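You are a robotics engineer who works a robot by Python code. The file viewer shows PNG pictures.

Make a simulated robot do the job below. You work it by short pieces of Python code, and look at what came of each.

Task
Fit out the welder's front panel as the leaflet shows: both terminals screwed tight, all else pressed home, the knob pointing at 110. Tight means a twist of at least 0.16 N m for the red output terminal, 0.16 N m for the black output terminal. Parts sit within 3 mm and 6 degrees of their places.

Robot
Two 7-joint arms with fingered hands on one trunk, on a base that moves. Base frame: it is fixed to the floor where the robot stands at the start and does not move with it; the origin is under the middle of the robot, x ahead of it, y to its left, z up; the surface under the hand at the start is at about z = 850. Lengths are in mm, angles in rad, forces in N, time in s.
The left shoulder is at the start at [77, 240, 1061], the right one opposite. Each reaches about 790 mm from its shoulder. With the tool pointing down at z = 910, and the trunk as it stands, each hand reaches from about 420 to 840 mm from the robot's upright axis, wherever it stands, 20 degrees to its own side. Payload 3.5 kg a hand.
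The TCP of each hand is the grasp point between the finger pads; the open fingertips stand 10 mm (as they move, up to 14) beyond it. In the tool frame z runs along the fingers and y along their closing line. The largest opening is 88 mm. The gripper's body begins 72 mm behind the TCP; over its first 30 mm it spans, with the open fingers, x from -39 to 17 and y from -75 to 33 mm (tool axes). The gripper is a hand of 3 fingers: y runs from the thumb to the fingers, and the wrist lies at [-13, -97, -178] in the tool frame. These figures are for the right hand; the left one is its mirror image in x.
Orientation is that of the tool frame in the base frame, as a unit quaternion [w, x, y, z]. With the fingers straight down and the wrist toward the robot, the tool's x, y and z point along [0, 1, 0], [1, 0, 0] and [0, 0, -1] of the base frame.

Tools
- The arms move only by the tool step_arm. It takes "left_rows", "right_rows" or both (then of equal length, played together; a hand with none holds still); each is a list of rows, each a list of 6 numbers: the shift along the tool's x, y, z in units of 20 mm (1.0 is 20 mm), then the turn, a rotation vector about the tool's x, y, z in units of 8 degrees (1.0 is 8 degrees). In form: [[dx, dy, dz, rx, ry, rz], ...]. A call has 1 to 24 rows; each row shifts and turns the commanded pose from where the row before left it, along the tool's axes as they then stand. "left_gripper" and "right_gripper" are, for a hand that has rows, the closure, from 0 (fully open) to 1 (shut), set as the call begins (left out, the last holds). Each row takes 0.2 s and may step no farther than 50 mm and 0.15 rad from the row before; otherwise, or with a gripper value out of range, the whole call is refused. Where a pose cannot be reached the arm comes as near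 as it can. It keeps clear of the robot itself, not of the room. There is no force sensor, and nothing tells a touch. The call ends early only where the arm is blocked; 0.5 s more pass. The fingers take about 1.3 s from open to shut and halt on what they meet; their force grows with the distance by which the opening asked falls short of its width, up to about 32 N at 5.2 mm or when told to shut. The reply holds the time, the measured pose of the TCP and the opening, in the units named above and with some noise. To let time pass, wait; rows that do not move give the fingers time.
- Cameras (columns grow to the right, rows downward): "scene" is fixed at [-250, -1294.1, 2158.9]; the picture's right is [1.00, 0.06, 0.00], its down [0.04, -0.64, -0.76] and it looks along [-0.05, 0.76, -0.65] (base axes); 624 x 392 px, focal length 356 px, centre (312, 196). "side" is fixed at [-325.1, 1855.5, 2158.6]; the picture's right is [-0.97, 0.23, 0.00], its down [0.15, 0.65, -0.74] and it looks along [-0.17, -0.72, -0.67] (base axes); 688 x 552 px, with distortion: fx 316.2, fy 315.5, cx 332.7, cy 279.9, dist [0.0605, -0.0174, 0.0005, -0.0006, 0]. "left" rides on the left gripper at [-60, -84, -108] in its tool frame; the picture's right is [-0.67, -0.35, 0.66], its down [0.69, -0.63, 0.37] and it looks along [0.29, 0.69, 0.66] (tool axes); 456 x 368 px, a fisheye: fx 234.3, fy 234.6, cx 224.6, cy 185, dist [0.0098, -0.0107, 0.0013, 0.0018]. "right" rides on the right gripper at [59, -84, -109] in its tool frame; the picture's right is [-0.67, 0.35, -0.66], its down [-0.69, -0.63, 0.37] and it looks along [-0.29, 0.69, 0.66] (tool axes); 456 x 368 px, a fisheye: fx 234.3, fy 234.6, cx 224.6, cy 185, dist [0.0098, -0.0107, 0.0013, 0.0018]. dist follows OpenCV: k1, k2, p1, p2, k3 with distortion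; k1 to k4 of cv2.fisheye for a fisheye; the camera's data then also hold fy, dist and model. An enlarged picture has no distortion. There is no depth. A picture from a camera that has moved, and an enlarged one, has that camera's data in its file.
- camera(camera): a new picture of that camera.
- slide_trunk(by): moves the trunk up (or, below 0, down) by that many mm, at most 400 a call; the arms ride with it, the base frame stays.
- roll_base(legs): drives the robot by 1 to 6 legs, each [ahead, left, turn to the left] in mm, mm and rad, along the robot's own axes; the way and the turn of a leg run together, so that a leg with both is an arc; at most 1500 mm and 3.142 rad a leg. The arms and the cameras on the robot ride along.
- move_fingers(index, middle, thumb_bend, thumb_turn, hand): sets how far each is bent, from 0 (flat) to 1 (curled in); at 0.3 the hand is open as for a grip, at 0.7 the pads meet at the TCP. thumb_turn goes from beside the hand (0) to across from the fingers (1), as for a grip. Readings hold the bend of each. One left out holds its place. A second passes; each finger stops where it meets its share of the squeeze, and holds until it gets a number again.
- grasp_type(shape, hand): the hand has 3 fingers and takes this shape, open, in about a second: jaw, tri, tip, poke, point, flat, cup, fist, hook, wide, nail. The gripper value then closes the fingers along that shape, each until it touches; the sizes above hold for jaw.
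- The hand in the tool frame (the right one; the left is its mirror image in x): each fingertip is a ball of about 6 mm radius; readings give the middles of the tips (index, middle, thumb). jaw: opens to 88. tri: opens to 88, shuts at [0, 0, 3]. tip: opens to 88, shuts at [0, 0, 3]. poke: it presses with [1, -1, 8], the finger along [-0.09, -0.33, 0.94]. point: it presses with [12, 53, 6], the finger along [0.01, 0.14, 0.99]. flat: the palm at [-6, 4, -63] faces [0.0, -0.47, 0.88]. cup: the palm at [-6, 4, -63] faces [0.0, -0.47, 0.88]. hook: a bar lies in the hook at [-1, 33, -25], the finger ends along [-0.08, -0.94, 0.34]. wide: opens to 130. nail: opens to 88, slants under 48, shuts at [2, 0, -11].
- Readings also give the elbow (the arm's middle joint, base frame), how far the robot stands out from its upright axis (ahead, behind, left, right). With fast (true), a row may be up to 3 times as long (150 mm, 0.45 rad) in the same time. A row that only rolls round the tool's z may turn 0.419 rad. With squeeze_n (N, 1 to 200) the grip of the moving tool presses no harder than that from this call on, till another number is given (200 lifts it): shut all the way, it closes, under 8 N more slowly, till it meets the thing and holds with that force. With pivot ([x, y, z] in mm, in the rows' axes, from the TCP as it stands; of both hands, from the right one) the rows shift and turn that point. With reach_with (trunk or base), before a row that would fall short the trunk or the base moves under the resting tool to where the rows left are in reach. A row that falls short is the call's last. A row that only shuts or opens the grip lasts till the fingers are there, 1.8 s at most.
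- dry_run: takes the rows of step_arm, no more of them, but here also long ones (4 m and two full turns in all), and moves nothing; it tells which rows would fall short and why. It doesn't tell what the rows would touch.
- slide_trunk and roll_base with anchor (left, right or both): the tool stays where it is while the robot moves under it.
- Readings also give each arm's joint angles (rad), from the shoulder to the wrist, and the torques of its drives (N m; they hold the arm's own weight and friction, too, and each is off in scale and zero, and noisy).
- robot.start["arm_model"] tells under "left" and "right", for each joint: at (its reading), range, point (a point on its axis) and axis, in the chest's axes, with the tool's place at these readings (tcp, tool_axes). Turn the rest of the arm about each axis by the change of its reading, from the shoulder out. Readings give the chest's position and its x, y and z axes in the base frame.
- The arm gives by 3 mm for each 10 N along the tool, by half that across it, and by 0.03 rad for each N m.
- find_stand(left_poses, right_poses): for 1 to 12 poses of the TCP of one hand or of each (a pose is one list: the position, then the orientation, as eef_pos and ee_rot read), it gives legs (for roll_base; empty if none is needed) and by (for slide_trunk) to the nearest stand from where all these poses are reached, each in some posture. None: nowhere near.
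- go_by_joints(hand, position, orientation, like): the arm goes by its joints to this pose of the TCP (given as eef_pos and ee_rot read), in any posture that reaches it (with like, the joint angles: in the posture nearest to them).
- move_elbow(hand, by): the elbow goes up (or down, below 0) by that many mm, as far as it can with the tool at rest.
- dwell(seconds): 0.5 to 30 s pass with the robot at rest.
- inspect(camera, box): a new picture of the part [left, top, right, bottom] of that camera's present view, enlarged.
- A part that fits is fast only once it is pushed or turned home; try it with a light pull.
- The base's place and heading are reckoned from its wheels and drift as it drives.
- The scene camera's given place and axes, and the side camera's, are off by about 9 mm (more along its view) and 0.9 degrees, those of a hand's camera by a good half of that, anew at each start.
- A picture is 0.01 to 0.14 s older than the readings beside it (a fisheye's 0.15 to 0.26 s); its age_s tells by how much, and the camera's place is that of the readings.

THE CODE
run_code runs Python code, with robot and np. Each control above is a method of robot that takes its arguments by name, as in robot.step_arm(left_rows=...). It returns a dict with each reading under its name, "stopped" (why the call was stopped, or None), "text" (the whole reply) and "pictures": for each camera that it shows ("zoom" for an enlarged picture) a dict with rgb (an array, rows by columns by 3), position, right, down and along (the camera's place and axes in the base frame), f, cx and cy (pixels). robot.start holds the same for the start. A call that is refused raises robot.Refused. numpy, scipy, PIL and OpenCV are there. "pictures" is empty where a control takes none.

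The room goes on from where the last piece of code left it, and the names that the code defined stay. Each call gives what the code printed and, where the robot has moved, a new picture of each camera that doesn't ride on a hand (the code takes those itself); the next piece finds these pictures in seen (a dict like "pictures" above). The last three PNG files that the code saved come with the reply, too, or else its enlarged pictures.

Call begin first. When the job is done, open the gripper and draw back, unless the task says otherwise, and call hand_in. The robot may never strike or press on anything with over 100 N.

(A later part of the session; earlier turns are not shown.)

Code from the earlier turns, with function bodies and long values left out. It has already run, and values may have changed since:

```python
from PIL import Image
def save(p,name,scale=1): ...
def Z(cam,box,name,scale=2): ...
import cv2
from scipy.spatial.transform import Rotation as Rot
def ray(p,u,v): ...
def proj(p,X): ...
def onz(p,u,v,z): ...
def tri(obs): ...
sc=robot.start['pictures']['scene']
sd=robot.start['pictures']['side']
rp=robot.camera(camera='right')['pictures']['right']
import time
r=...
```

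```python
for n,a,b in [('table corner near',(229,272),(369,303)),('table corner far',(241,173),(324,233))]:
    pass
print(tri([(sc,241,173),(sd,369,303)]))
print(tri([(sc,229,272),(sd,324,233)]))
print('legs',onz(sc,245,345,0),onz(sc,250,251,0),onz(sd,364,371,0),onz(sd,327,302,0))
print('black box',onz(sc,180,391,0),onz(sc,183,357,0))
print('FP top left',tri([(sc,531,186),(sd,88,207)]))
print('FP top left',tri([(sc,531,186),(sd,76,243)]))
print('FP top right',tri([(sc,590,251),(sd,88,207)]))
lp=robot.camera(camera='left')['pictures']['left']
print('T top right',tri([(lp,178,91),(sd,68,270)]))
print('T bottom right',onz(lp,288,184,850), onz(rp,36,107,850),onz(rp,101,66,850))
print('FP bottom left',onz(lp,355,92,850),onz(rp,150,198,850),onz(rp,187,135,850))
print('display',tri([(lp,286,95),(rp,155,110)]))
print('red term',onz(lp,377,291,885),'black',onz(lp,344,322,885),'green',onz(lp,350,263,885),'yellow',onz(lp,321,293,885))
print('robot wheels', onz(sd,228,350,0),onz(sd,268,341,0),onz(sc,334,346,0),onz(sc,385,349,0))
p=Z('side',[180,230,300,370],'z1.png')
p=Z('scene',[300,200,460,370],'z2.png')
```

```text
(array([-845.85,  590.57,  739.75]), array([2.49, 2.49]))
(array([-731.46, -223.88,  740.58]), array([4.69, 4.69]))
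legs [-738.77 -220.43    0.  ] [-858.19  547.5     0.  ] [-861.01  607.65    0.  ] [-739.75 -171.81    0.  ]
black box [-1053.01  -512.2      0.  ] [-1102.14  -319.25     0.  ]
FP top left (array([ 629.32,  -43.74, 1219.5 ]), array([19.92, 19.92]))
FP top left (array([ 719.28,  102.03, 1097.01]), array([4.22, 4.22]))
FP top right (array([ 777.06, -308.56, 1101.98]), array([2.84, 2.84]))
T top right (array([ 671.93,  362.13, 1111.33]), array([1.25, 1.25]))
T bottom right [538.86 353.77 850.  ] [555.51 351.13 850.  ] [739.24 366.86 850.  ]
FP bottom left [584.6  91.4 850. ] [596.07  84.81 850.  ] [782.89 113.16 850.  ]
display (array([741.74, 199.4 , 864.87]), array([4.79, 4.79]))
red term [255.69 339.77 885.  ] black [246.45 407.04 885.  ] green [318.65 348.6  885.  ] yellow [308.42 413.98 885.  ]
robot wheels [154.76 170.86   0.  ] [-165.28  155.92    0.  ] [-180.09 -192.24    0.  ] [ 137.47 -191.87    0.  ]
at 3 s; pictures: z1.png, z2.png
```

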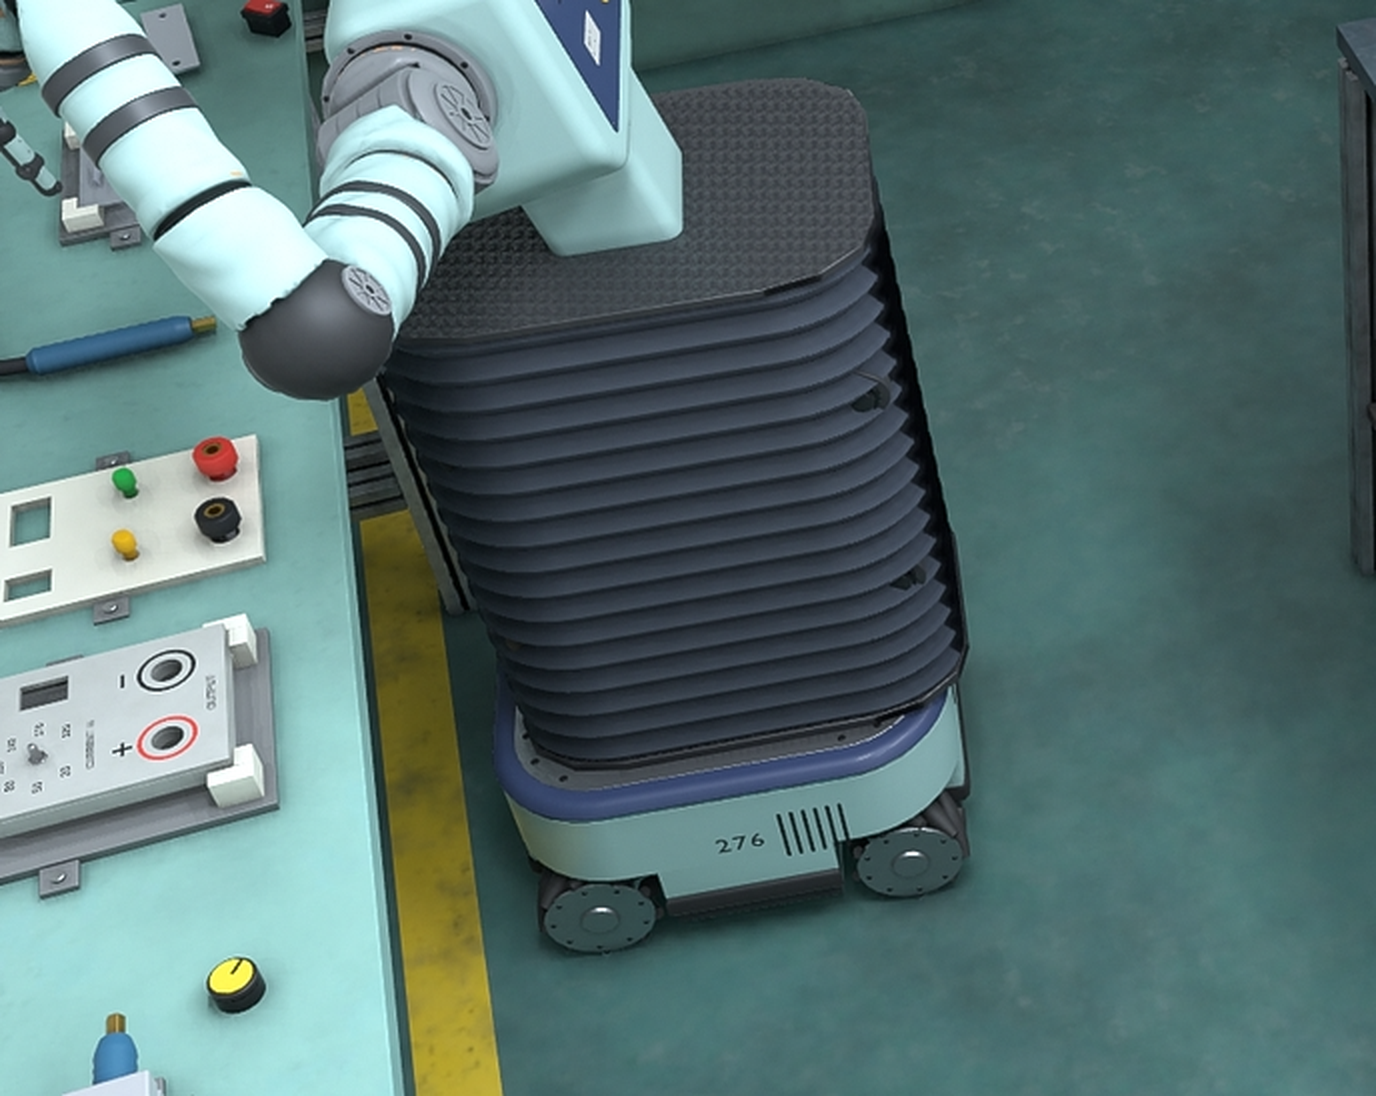

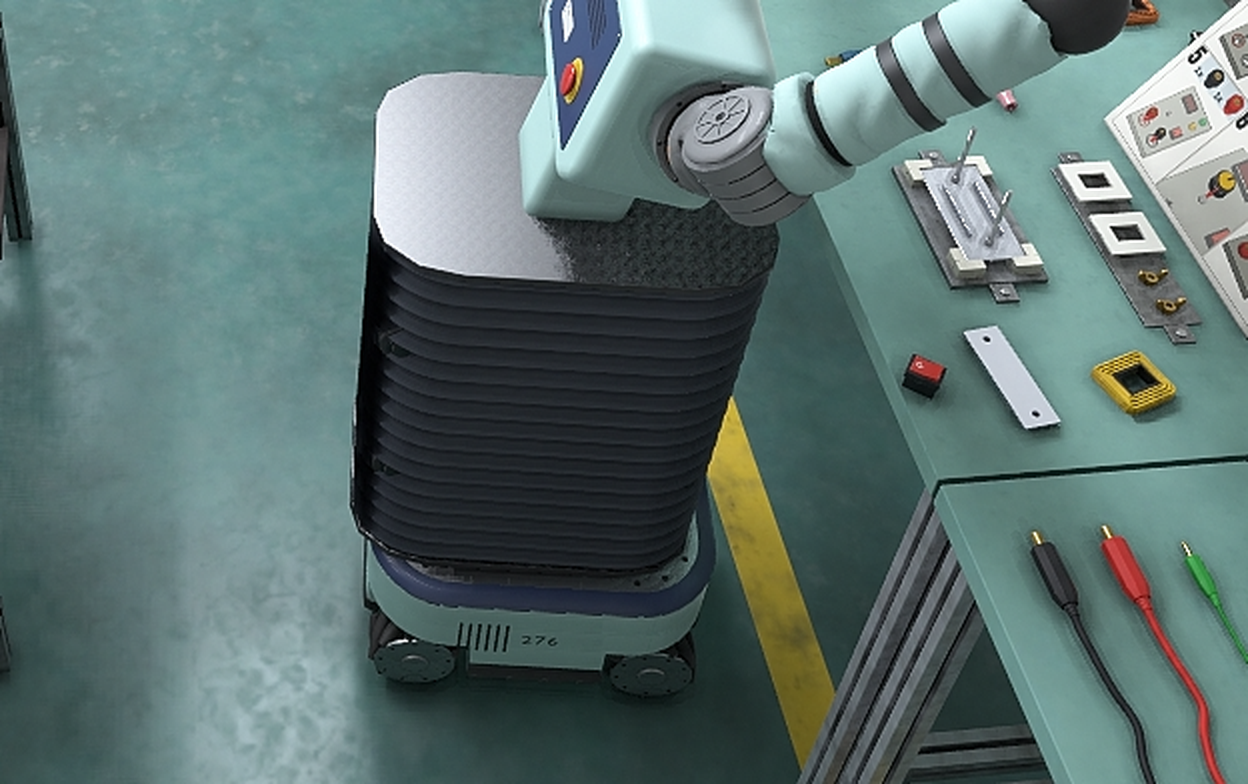

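```python
LAST={}
def upd(r):
    LAST.clear(); LAST.update({k:v for k,v in r.items() if k!='pictures'})
    if r.get('stopped'): print('STOPPED:',r['stopped'])
    return r
def q2R(q): return Rot.from_quat([q[1],q[2],q[3],q[0]]).as_matrix()
def R2q(R):
    q=Rot.from_matrix(R).as_quat(); return [float(q[3]),float(q[0]),float(q[1]),float(q[2])]
def pose(h,r=None):
    r=r or LAST
    return np.array(r[h+'_eef_pos'],float),q2R(r[h+'_ee_rot'])
r=upd(robot.roll_base(legs=[[-200,0,0],[0,0,0.148],[10,490,0]]))
print(r['text'])
```

```text
time: 7.4
left_eef_pos: [5.9, 892.4, 1154.2]
left_ee_rot: [-0.001, 0.649, 0.76, 0.0]
left_width: 87.6
left_shape: jaw
left_bend: [0.3, 0.3, 0.3, 0.97]
left_fingertips: [[-5.8, 49.3, 1.8], [8.3, 49.3, 2.8], [0.5, -50.0, 1.7]]
left_joint angles: [-0.257, 1.733, 1.517, 2.101, 2.707, -2.281, 1.529]
left_joint torques: [2.09, 7.38, 3.3, -2.78, -0.37, -0.03, -0.05]
left_elbow: [-254.3, 1021.5, 1137.2]
right_eef_pos: [183.9, 617.0, 1100.6]
right_ee_rot: [-0.002, 0.65, 0.76, -0.001]
right_width: 87.5
right_shape: jaw
right_bend: [0.3, 0.3, 0.3, 0.97]
right_fingertips: [[4.7, 49.3, 1.4], [-8.4, 49.9, 2.9], [0.5, -50.0, 0.9]]
right_joint angles: [2.524, 0.66, -1.517, 1.712, -2.021, 1.745, -2.089]
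right_joint torques: [12.04, 4.65, 4.95, -3.88, -0.26, -0.13, 0.03]
right_elbow: [92.6, 300.5, 1294.9]
trunk travel left (down, up): [-150.0, 305.0]
robot x, y, heading: [-265.4, 481.6, 0.158]
stands out: [527.0, 247.0, 601.0, 305.0]
chest position: [-218.0, 489.3, 1068.0]
chest axes: [[0.9576, 0.1522, -0.2446], [-0.1568, 0.9876, 0.0004], [0.2416, 0.038, 0.9696]]
at 7 s; pictures: scene, side
```

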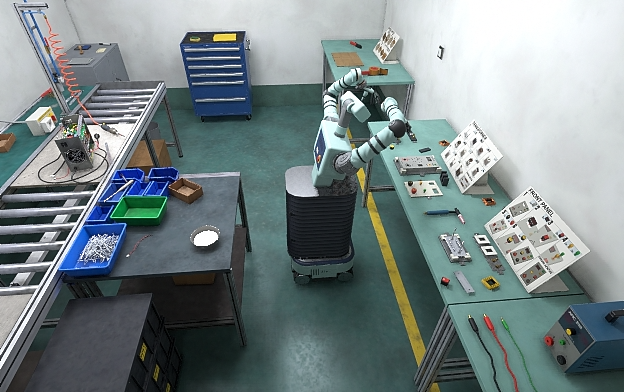

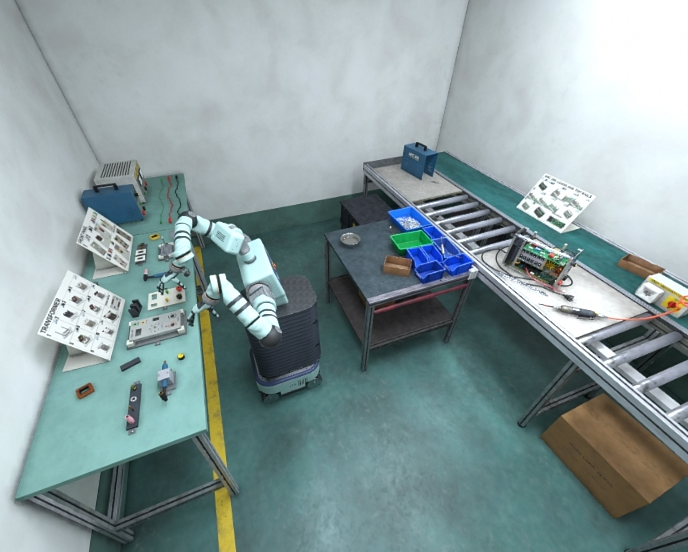

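```python
def Rd(yaw_deg):
    a=np.radians(yaw_deg); y=np.array([np.cos(a),np.sin(a),0]); z=np.array([0,0,-1.]); return np.column_stack([np.cross(y,z),y,z])
CMD={}
def sync(h=None):
    for k in ([h] if h else ['left','right']): CMD[k]=pose(k)
def mkrows(p0,R0,p1,R1,step=25,astep=0.12,n=None):
    rv=Rot.from_matrix(R0.T@R1).as_rotvec()
    if n is None: n=int(max(1,np.ceil(np.linalg.norm(p1-p0)/step),np.ceil(np.linalg.norm(rv)/astep)))
    rows=[];R=R0.copy()
    for i in range(n):
        d=R.T@((p1-p0)/n)
        rows.append([float(x) for x in list(d/20)+list(np.degrees(rv/n)/8)])
        R=R@Rot.from_rotvec(rv/n).as_matrix()
    return rows
def err(h):
    p,R=pose(h); pc,Rc=CMD[h]
    return p-pc, np.degrees(Rot.from_matrix(R@Rc.T).as_rotvec())
def goto(h,p=None,R=None,step=25,astep=0.12,grip=None,quiet=False,**kw):
    p0,R0=CMD[h]
    p=p0.copy() if p is None else np.array(p,float); R=R0 if R is None else R
    rows=mkrows(p0,R0,p,R,step,astep)
    for i in range(0,len(rows),24):
        a={h+'_rows':rows[i:i+24]}
        if grip is not None: a[h+'_gripper']=grip
        r=upd(robot.step_arm(**a,**kw))
        if r['stopped']:
            print(r['text'][:400]); sync(h); return False
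    CMD[h]=(p,R)
    if not quiet:
        e=err(h); print(h,'at',pose(h)[0],'err',e[0],e[1],'w',LAST[h+'_width'])
    return True
def dry(h,p,R,p0=None,R0=None):
    if p0 is None: p0,R0=CMD[h]
    rows=mkrows(p0,R0,np.array(p,float),R,n=12)
    r=robot.dry_run(**{h+'_rows':rows}); return r
def cam(h,name=None,scale=2):
    r=robot.camera(camera=h); p=r['pictures'][h]
    if name: save(p,name,scale)
    return p,r
sync()
p,r=cam('right','r.png'); print(r.keys())
p,r=cam('left','l.png')
print(dry('left',[300,700,1020],Rd(8.6))['text'])
print(dry('right',[300,480,1020],Rd(8.6))['text'])
```

```text
dict_keys(['stopped', 'text', 'taken', 'pictures'])
left hand would fall short: row 11, 12 (row 11: joint 2 at its end (1 is at the shoulder); short by 25.0 mm and 0.0 rad; another posture of the arm reaches the last pose; with reach_with the robot looks for a place from which the rows are in reach)
left fingertips at the last pose, as now bent (base frame): [[347.0, 703.0, 1021.0], [346.0, 717.0, 1020.0], [248.0, 693.0, 1021.0]]
every row is in reach
right fingertips at the last pose, as now bent (base frame): [[346.0, 493.0, 1020.0], [349.0, 479.0, 1020.0], [249.0, 473.0, 1021.0]]
at 7 s; pictures: scene, side, r.png, l.png
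```

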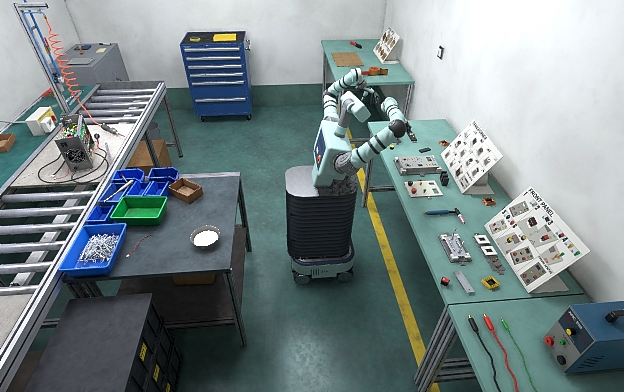

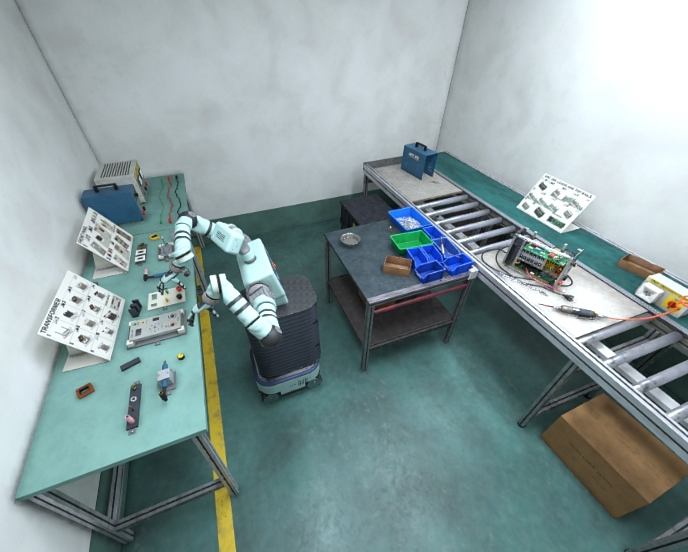

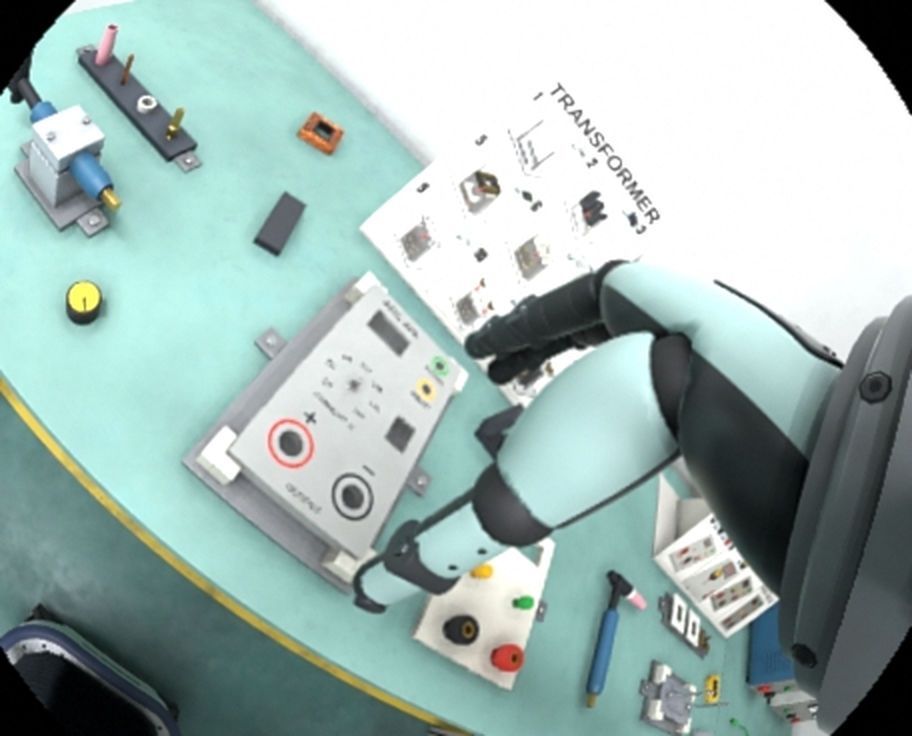

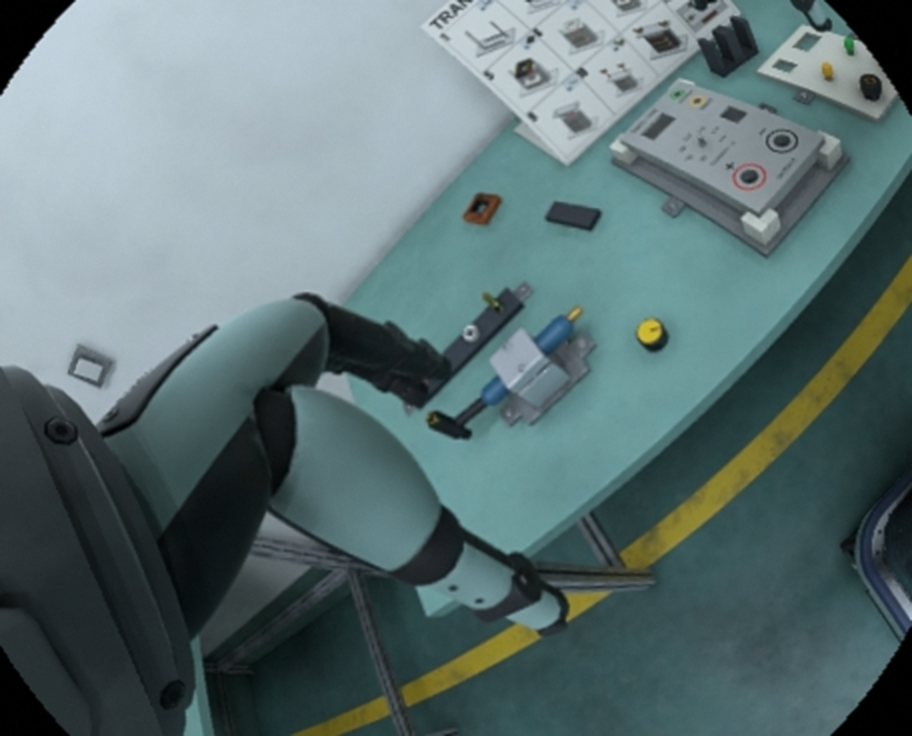

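```python
rp=robot.camera(camera='right')['pictures']['right']; lp=robot.camera(camera='left')['pictures']['left']
for n,a,b in [('red',(290,443),(749,177)),('black',(353,496),(782,140)),('green',(439,367),(678,94)),('knob',(85,297),(652,331))]:
    print(n,tri([(rp,a[0]/2,a[1]/2),(lp,b[0]/2,b[1]/2)]))
CAL={'left':np.zeros(6),'right':np.zeros(6)}
def fix(p,cal=None):
    # corrected copy of a hand picture
    h=p.get('hand')
    if h is None: return p
    c=CAL[h] if cal is None else cal
    q=dict(p); Rt=p['Rt']; W=Rt@Rot.from_rotvec(c[3:]).as_matrix()@Rt.T
    q['position']=p['position0']+Rt@c[:3]
    for k in ('right','down','along'): q[k]=W@p[k+'0']
    return q
def tag(p,h):
    p=dict(p); p['hand']=h; p['pt'],p['Rt']=pose(h)
    for k in ('position','right','down','along'): p[k+'0']=np.array(p[k],float)
    p['base']=list(LAST['robot x, y, heading'])
    return fix(p)
def raw(h,name=None,scale=2):
    p=tag(robot.camera(camera=h)['pictures'][h],h)
    if name: save(p,name,scale)
    return p
def zoom(h,X,size=80,name=None,scale=2,rawp=None):
    rp=rawp or raw(h); u,v=proj(rp,X); s=size/2
    u=np.clip(u,s,456-s); v=np.clip(v,s,368-s)
    p=tag(robot.inspect(camera=h,box=[float(u-s),float(v-s),float(u+s),float(v+s)])['pictures']['zoom'],h)
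    if name: save(p,name,scale)
    return p
goto('right',[240,560,1020],Rd(8.6))
rp=raw('right','r.png')
z=zoom('right',[300,600,885],200,'z1.png')
print({k:v for k,v in z.items() if k!='rgb'},z['rgb'].shape)
```

```text
red (array([264.27, 631.1 , 862.95]), array([3.85, 3.85]))
black (array([280.53, 559.35, 855.47]), array([3.58, 3.58]))
green (array([459.33, 582.01, 860.83]), array([5.21, 5.21]))
knob (array([196.35, 826.68, 855.57]), array([5.78, 5.78]))
right at [ 238.   563.  1022.6] err [-2.   3.   2.6] [-0.15 -0.17 -0.  ] w 87.5
{'position': array([ 146.5,  610.4, 1132.9]), 'right': array([ 0.44, -0.61,  0.66]), 'down': array([-0.52, -0.77, -0.37]), 'along': array([ 0.73, -0.18, -0.66]), 'f': 396.8, 'cx': 405.8, 'cy': 184.9, 'age_s': 0.205, 'hand': 'right', 'pt': array([ 238. ,  563. , 1022.6]), 'Rt': array([[-0.15,  0.99,  0.  ],
       [ 0.99,  0.15, -0.  ],
       [-0.  ,  0.  , -1.  ]]), 'position0': array([ 146.5,  610.4, 1132.9]), 'right0': array([ 0.44, -0.61,  0.66]), 'down0': array([-0.52, -0.77, -0.37]), 'along0': array([ 0.73, -0.18, -0.66]), 'base': [-265.3, 481.3, 0.158]} (456, 456, 3)
at 10 s; pictures: scene, side, r.png, z1.png
```

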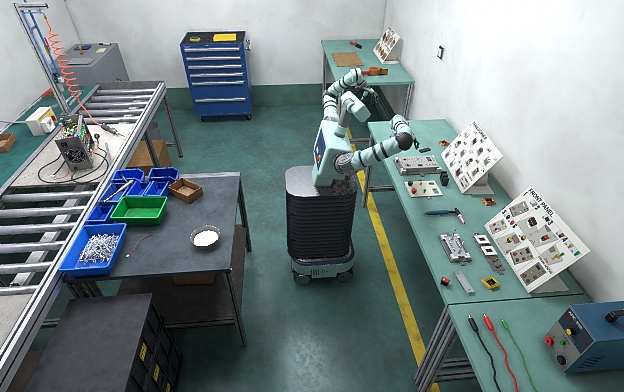

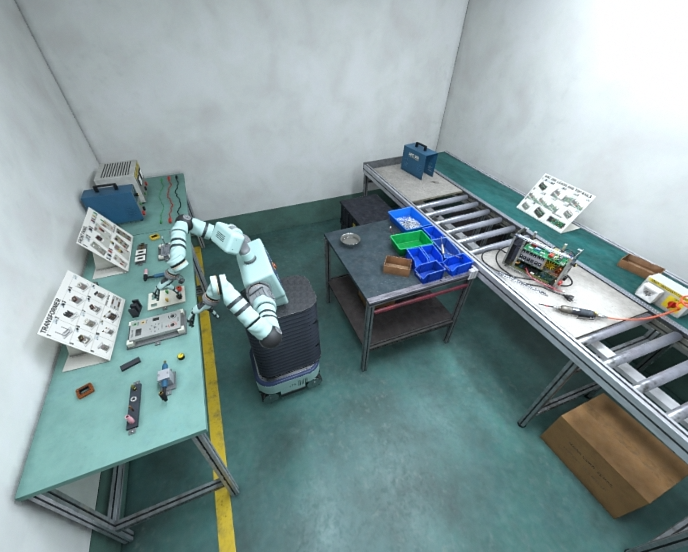

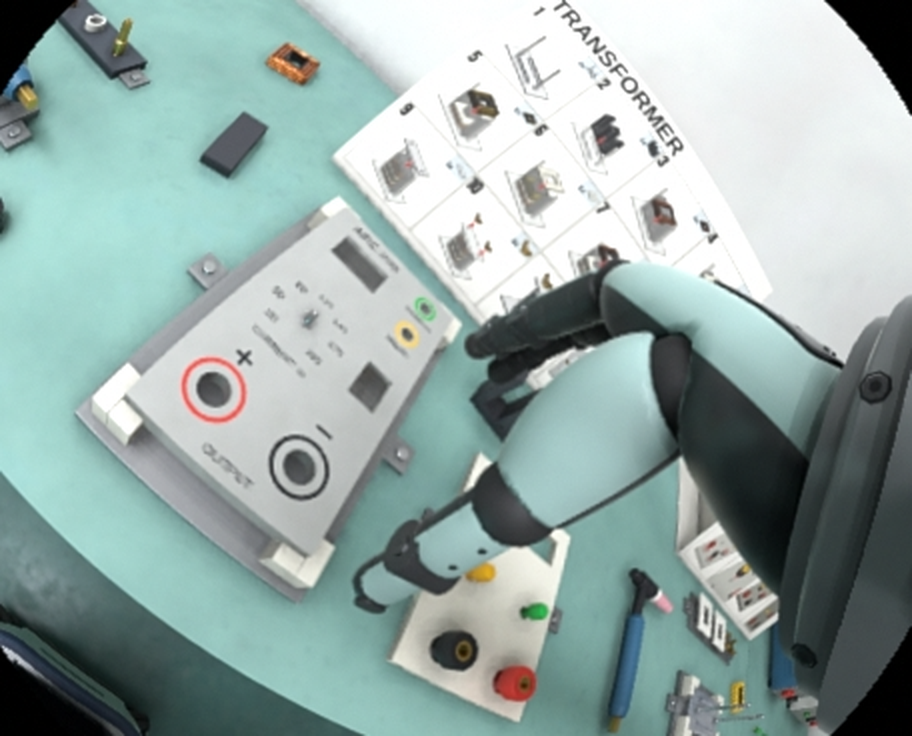

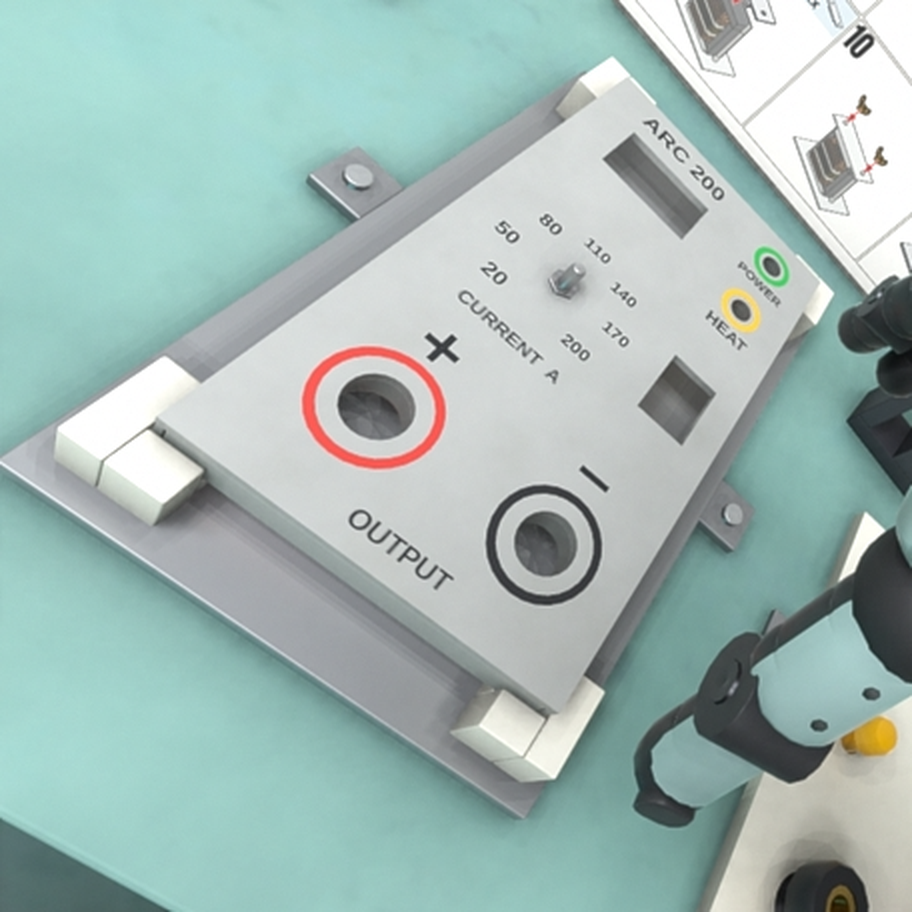

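```python
for i in range(2):
    upd(robot.dwell(seconds=0.5)); print(err('right'),LAST['chest position'],LAST['robot x, y, heading'])
for i in range(2):
    upd(robot.step_arm(right_rows=[[0]*6]*2)); print(err('right'),LAST['chest position'],LAST['time'])
goto('right',[240,600,1000],Rd(8.6)); upd(robot.dwell(seconds=0.5)); print(err('right'))
goto('right',[240,560,1020],Rd(8.6)); upd(robot.dwell(seconds=0.5)); print(err('right'))
print(LAST['text'])
```

```text
(array([-1.9,  3.1,  2.7]), array([-0.15, -0.17, -0.  ])) [-218.1, 490.2, 1067.6] [-265.3, 481.3, 0.158]
(array([-1.9,  3.1,  2.7]), array([-0.15, -0.17, -0.  ])) [-218.1, 490.2, 1067.5] [-265.3, 481.3, 0.158]
(array([-1.9,  3.1,  2.7]), array([-0.15, -0.17, -0.  ])) [-218.1, 490.2, 1067.5] 11.0
(array([-1.9,  3.1,  2.7]), array([-0.15, -0.17, -0.  ])) [-218.1, 490.2, 1067.5] 11.5
right at [ 240.7  599.5 1002. ] err [ 0.7 -0.5  2. ] [-0.15 -0.17 -0.  ] w 87.5
(array([ 0.7, -0.2,  2. ]), array([-0.15, -0.17, -0.  ]))
right at [ 238.7  558.9 1022.4] err [-1.3 -1.1  2.4] [-0.06 -0.25 -0.  ] w 87.5
(array([-1.1, -1.6,  2.9]), array([-0.06, -0.25, -0.  ]))
time: 14.2
left_eef_pos: [4.9, 894.4, 1155.3]
left_ee_rot: [0.0, 0.65, 0.76, -0.002]
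left_width: 87.6
left_shape: jaw
left_bend: [0.3, 0.3, 0.3, 0.97]
left_fingertips: [[-5.8, 49.3, 1.8], [8.3, 49.3, 2.8], [0.5, -50.0, 1.7]]
left_joint angles: [-0.257, 1.731, 1.517, 2.101, 2.707, -2.283, 1.527]
left_joint torques: [1.93, 7.41, 3.35, -2.46, -0.35, 0.11, -0.09]
left_elbow: [-257.6, 1023.0, 1137.6]
right_eef_pos: [238.9, 558.4, 1022.9]
right_ee_rot: [0.002, 0.652, 0.758, 0.001]
right_width: 87.5
right_shape: jaw
right_bend: [0.3, 0.3, 0.3, 0.97]
right_fingertips: [[4.7, 49.3, 1.4], [-8.4, 49.9, 2.9], [0.5, -50.0, 0.9]]
right_joint angles: [2.344, 0.819, -1.614, 1.892, -2.159, 1.58, -1.99]
right_joint torques: [12.56, 3.27, 5.47, -3.58, -0.32, -0.13, 0.05]
right_elbow: [125.8, 247.0, 1254.3]
trunk travel left (down, up): [-150.0, 305.0]
robot x, y, heading: [-265.3, 481.3, 0.158]
stands out: [573.0, 247.0, 603.0, 350.0]
chest position: [-218.2, 489.9, 1067.6]
chest axes: [[0.9576, 0.1518, -0.2447], [-0.1568, 0.9876, -0.0012], [0.2415, 0.0395, 0.9696]]
at 14 s; pictures: scene, side
```

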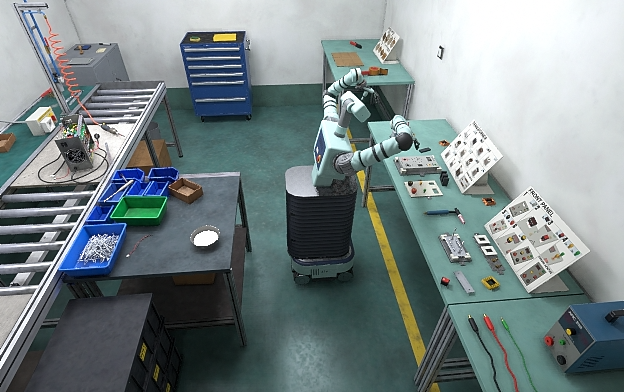

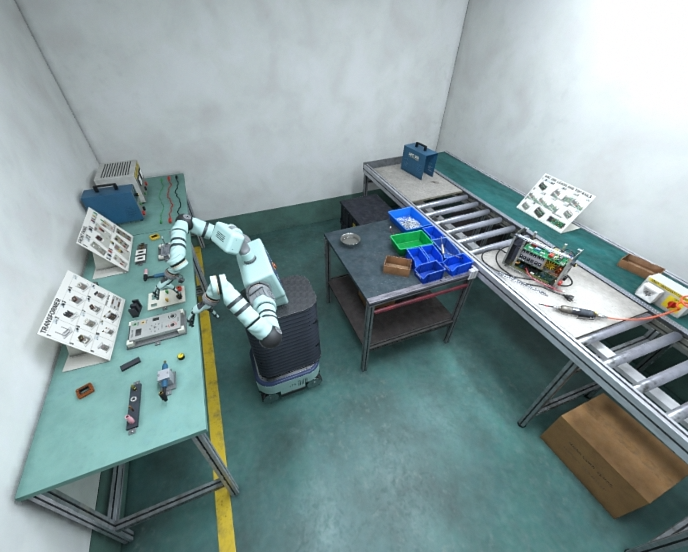

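```python
def Rtilt(yaw,rx=0,ry=0):
    return Rd(yaw)@Rot.from_rotvec(np.radians([rx,ry,0])).as_matrix()
PC=np.array([335,605,880.])
plans=[(8.6,0,0,[50,40,110]),(35,0,0,[40,30,120]),(60,0,0,[40,30,110]),(35,-20,0,[40,20,130]),(8.6,-20,0,[50,10,120]),(8.6,0,20,[40,30,130]),(-20,0,0,[50,30,110]),(-20,0,-15,[70,40,130]),(8.6,15,0,[50,60,110]),(8.6,0,0,[70,70,170])]
p0,R0=CMD['right']
for yaw,rx,ry,t in plans:
    R=Rtilt(yaw,rx,ry); p=PC-R@np.array(t,float)
    print(yaw,rx,ry,p,dry('right',p,R)['text'].split('\n')[0][:200])
```

```text
8.6 0 0 [302.93 549.58 990.  ] every row is in reach
35 0 0 [ 333.37  555.03 1000.  ] every row is in reach
60 0 0 [354.64 559.02 990.  ] right hand would fall short: row 11, 12 (row 11: joint 7 at its end (1 is at the shoulder); short by 10.0 mm and 0.07 rad; another posture of the arm reaches the last pose; with reach_with the robot l
35 -20 0 [306.13 535.95 995.32] every row is in reach
8.6 -20 0 [292.6  548.02 989.34] every row is in reach
8.6 0 20 [317.61 519.39 988.48] every row is in reach
-20 0 0 [289.71 568.28 990.  ] every row is in reach
-20 0 -15 [ 285.79  586.76 1023.69] every row is in reach
8.6 15 0 [ 313.32  551.15 1001.78] every row is in reach
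8.6 0 0 [ 276.25  525.32 1050.  ] every row is in reach
at 14 s; pictures: scene, side
```

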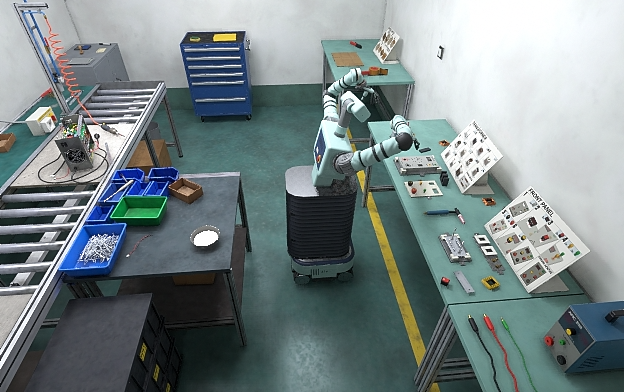

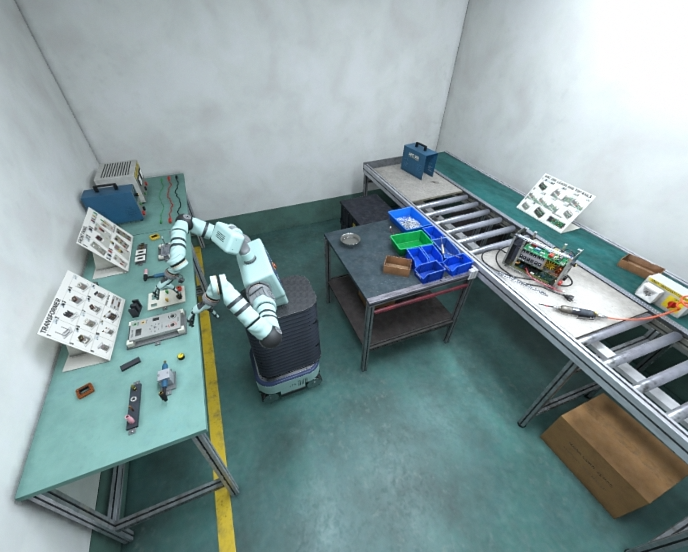

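```python
plans=[(8.6,0,0,[50,40,110]),(30,0,0,[40,30,120]),(50,0,0,[40,30,110]),(35,-20,0,[40,20,130]),(8.6,-20,0,[50,10,120]),(8.6,0,20,[40,30,130]),(-20,0,0,[50,30,110]),(-45,0,0,[50,30,110]),(-20,0,-15,[70,40,130]),(8.6,15,0,[50,60,110]),(8.6,0,0,[70,70,170])]
calR=[]
def wait(t=0.5): return upd(robot.dwell(seconds=t))
for yaw,rx,ry,t in plans:
    R=Rtilt(yaw,rx,ry); p=PC-R@np.array(t,float)
    d=dry('right',p,R)['text']
    if not d.startswith('every'): print('skip',yaw,d[:150]); continue
    if not goto('right',p,R): break
    wait(0.6)
    z=zoom('right',PC,170); z['j']=LAST['right_joint angles']; calR.append(z)
def sheet(ims,name,cols=4):
    h=max(i.shape[0] for i in ims); w=max(i.shape[1] for i in ims); rows=(len(ims)+cols-1)//cols
    S=np.zeros((rows*h,cols*w,3),np.uint8)
    for k,i in enumerate(ims): S[k//cols*h:k//cols*h+i.shape[0],k%cols*w:k%cols*w+i.shape[1]]=i
    Image.fromarray(S).save(name)
sheet([z['rgb'] for z in calR],'s.png')
```

```text
right at [303.2 550.  993.2] err [0.27 0.42 3.2 ] [-0.15 -0.17 -0.  ] w 87.5
right at [ 326.6  556.8 1003.2] err [-2.42  1.44  3.2 ] [-0.36  0.07 -0.16] w 87.5
right at [344.1 557.9 991.2] err [-2.26  1.59  1.2 ] [-0.44 -0.21  0.01] w 87.5
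right at [ 304.   536.8 1001.3] err [-2.13  0.85  5.98] [ 0.17  0.07 -0.02] w 87.5
right at [291.3 550.  991.9] err [-1.3   1.98  2.56] [-0.39  0.04  0.14] w 87.5
right at [317.  519.3 990.1] err [-0.61 -0.09  1.62] [-0.06 -0.23  0.17] w 87.5
right at [288.1 568.3 991.9] err [-1.61  0.02  1.9 ] [-0.03 -0.16  0.05] w 87.5
right at [277.4 591.9 993.7] err [-1.03  1.04  3.7 ] [-0.3   0.12  0.03] w 87.5
right at [ 284.9  588.3 1025.9] err [-0.89  1.54  2.21] [-0.23  0.15  0.19] w 87.5
right at [ 313.1  552.9 1004.8] err [-0.22  1.75  3.02] [-0.01 -0.34 -0.17] w 87.5
right at [ 274.8  525.6 1053.4] err [-1.45  0.28  3.4 ] [ 0.01 -0.16  0.41] w 87.5
at 35 s; pictures: scene, side, s.png
```

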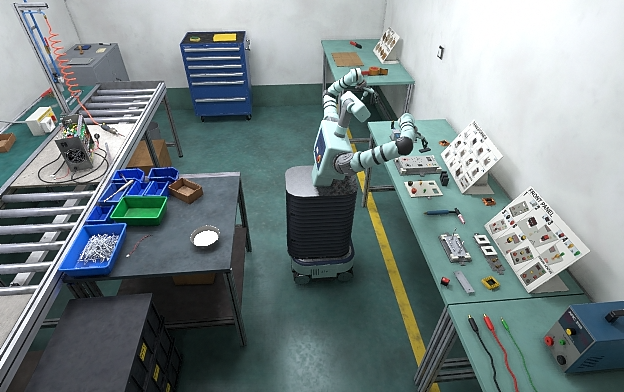

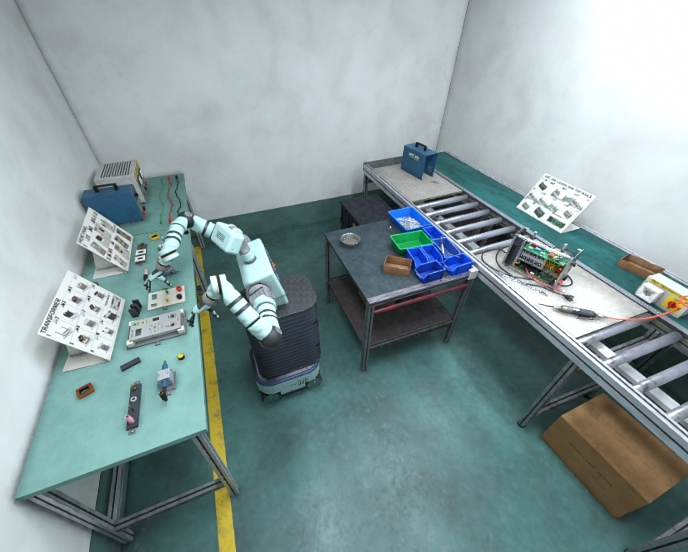

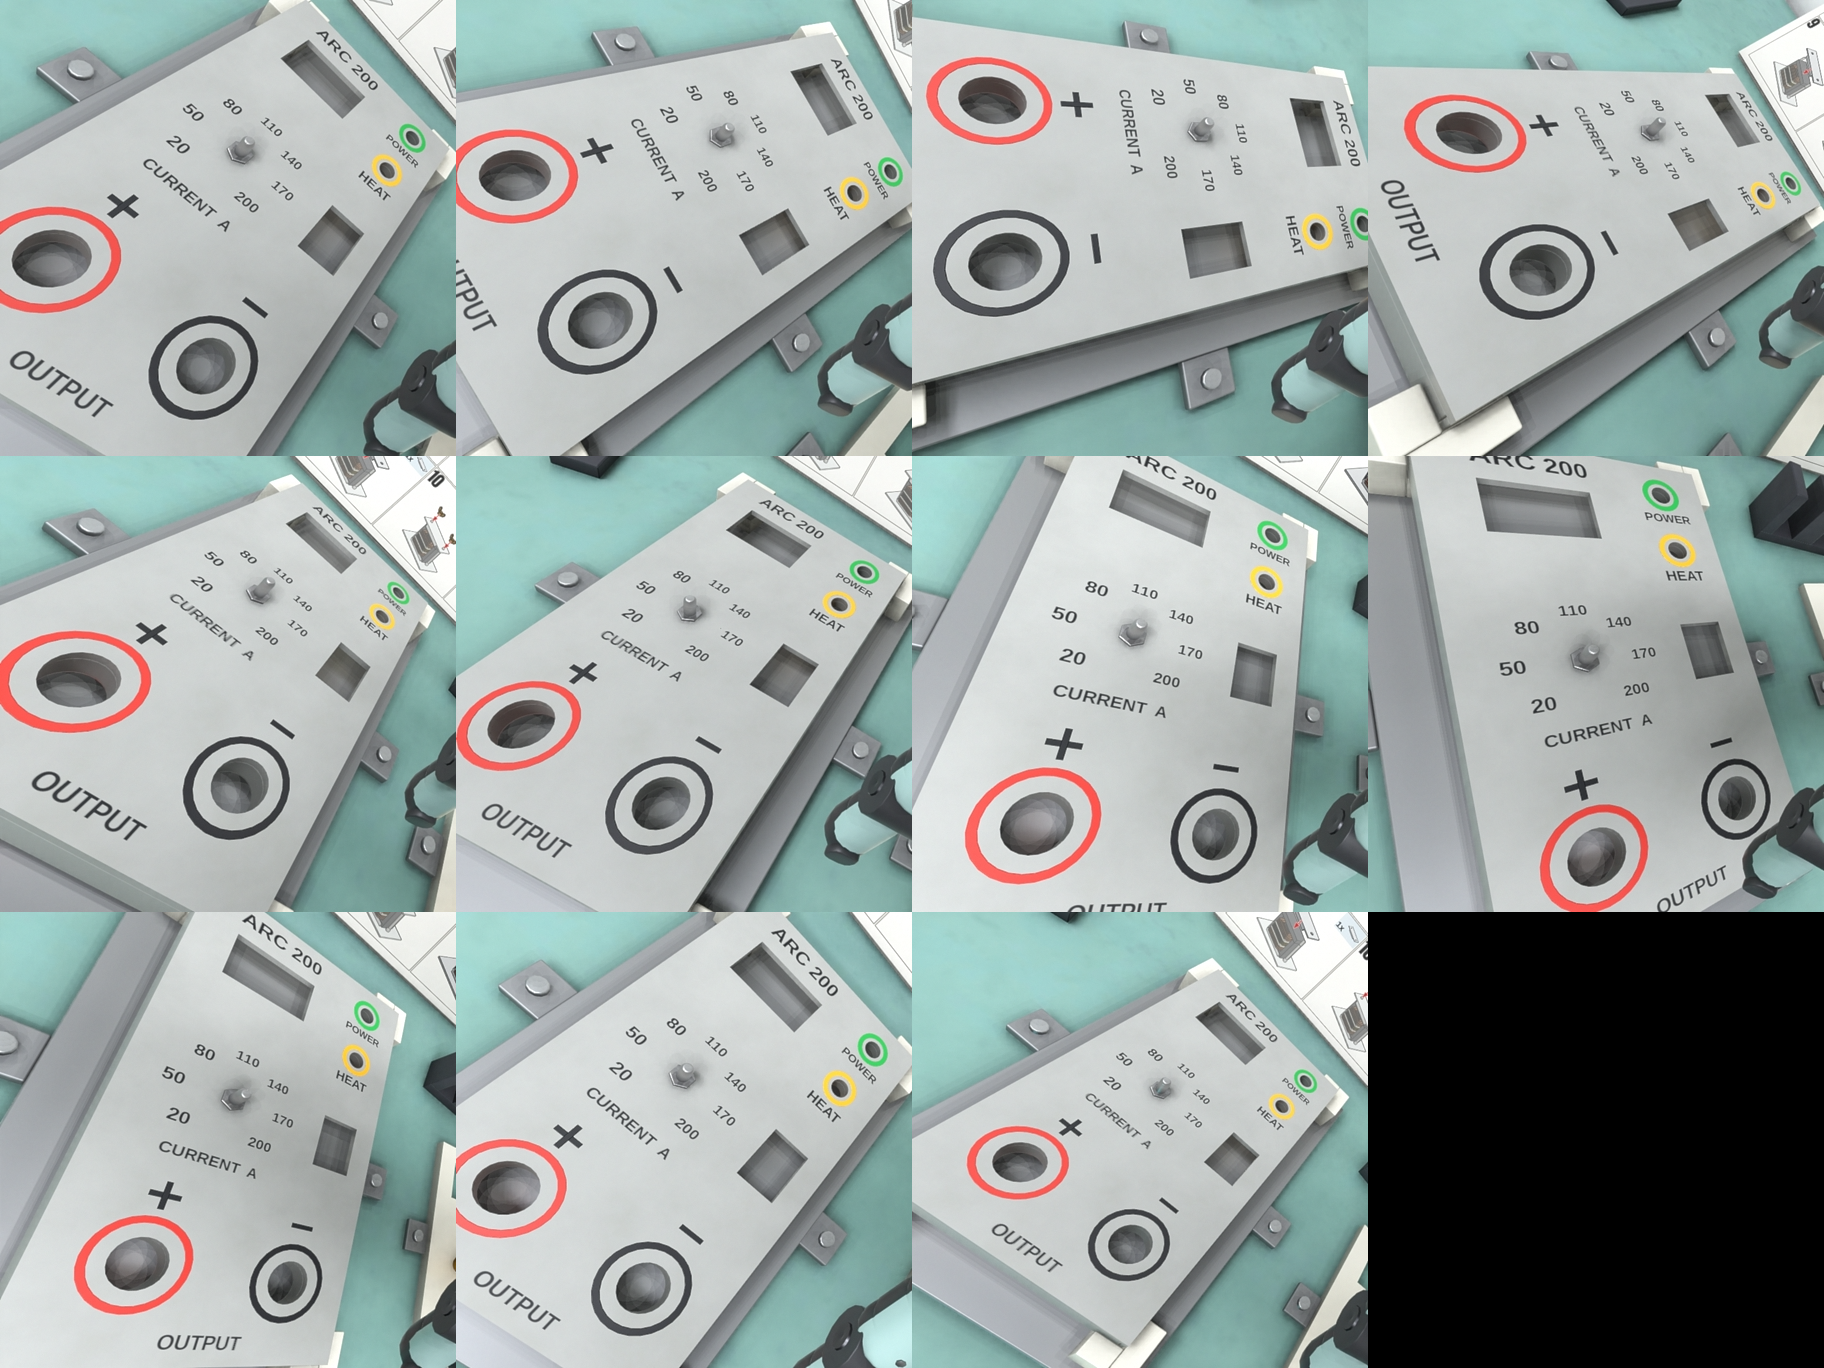

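```python
def projN(p,X):
    d=np.asarray(X,float)-p['position']; c=np.stack([d@p['right'],d@p['down'],d@p['along']],-1)
    if p.get('model')=='fisheye':
        r=np.hypot(c[...,0],c[...,1]); t=np.arctan2(r,c[...,2]); k=p['dist']
        td=t*(1+k[0]*t**2+k[1]*t**4+k[2]*t**6+k[3]*t**8)
        return np.stack([p['cx']+p['f']*td*c[...,0]/r,p['cy']+p['fy']*td*c[...,1]/r],-1)
    return np.stack([p['cx']+p['f']*c[...,0]/c[...,2],p['cy']+p.get('fy',p['f'])*c[...,1]/c[...,2]],-1)
def Rz(a): 
    a=np.radians(a); return np.array([[np.cos(a),-np.sin(a),0],[np.sin(a),np.cos(a),0],[0,0,1.]])
def ortho(p,O,yaw,hu=130,hv=80,s=4,R=None):
    # picture up = +u, picture right = -v ; centre pixel = O
    R=Rz(yaw) if R is None else R
    us=hu-np.arange(int(2*hu*s)+1)/s; vs=hv-np.arange(int(2*hv*s)+1)/s
    U,V=np.meshgrid(us,vs,indexing='ij'); X=np.asarray(O,float)+U[...,None]*R[:,0]+V[...,None]*R[:,1]
    uv=projN(p,X).astype(np.float32)
    return cv2.remap(p['rgb'],uv[...,0],uv[...,1],cv2.INTER_CUBIC,borderMode=cv2.BORDER_CONSTANT)
pl=[(123,207),(597,150),(1076,103),(1544,125),(151,634),(583,672),(1063,744),(1581,785),(165,1195),(568,1137),(1070,1127)]
X,e=tri([(z,u%456,v%456) for z,(u,v) in zip(calR,pl)]); print(X,e)
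sheet([ortho(calR[i],[345,605,X[2]],8.6) for i in (10,6,2)],'s.png',3)
```

```text
[280.85 643.39 894.18] [0.91 0.73 1.67 0.28 1.14 1.64 1.54 1.99 1.36 0.71 0.39]
at 35 s; pictures: s.png
```

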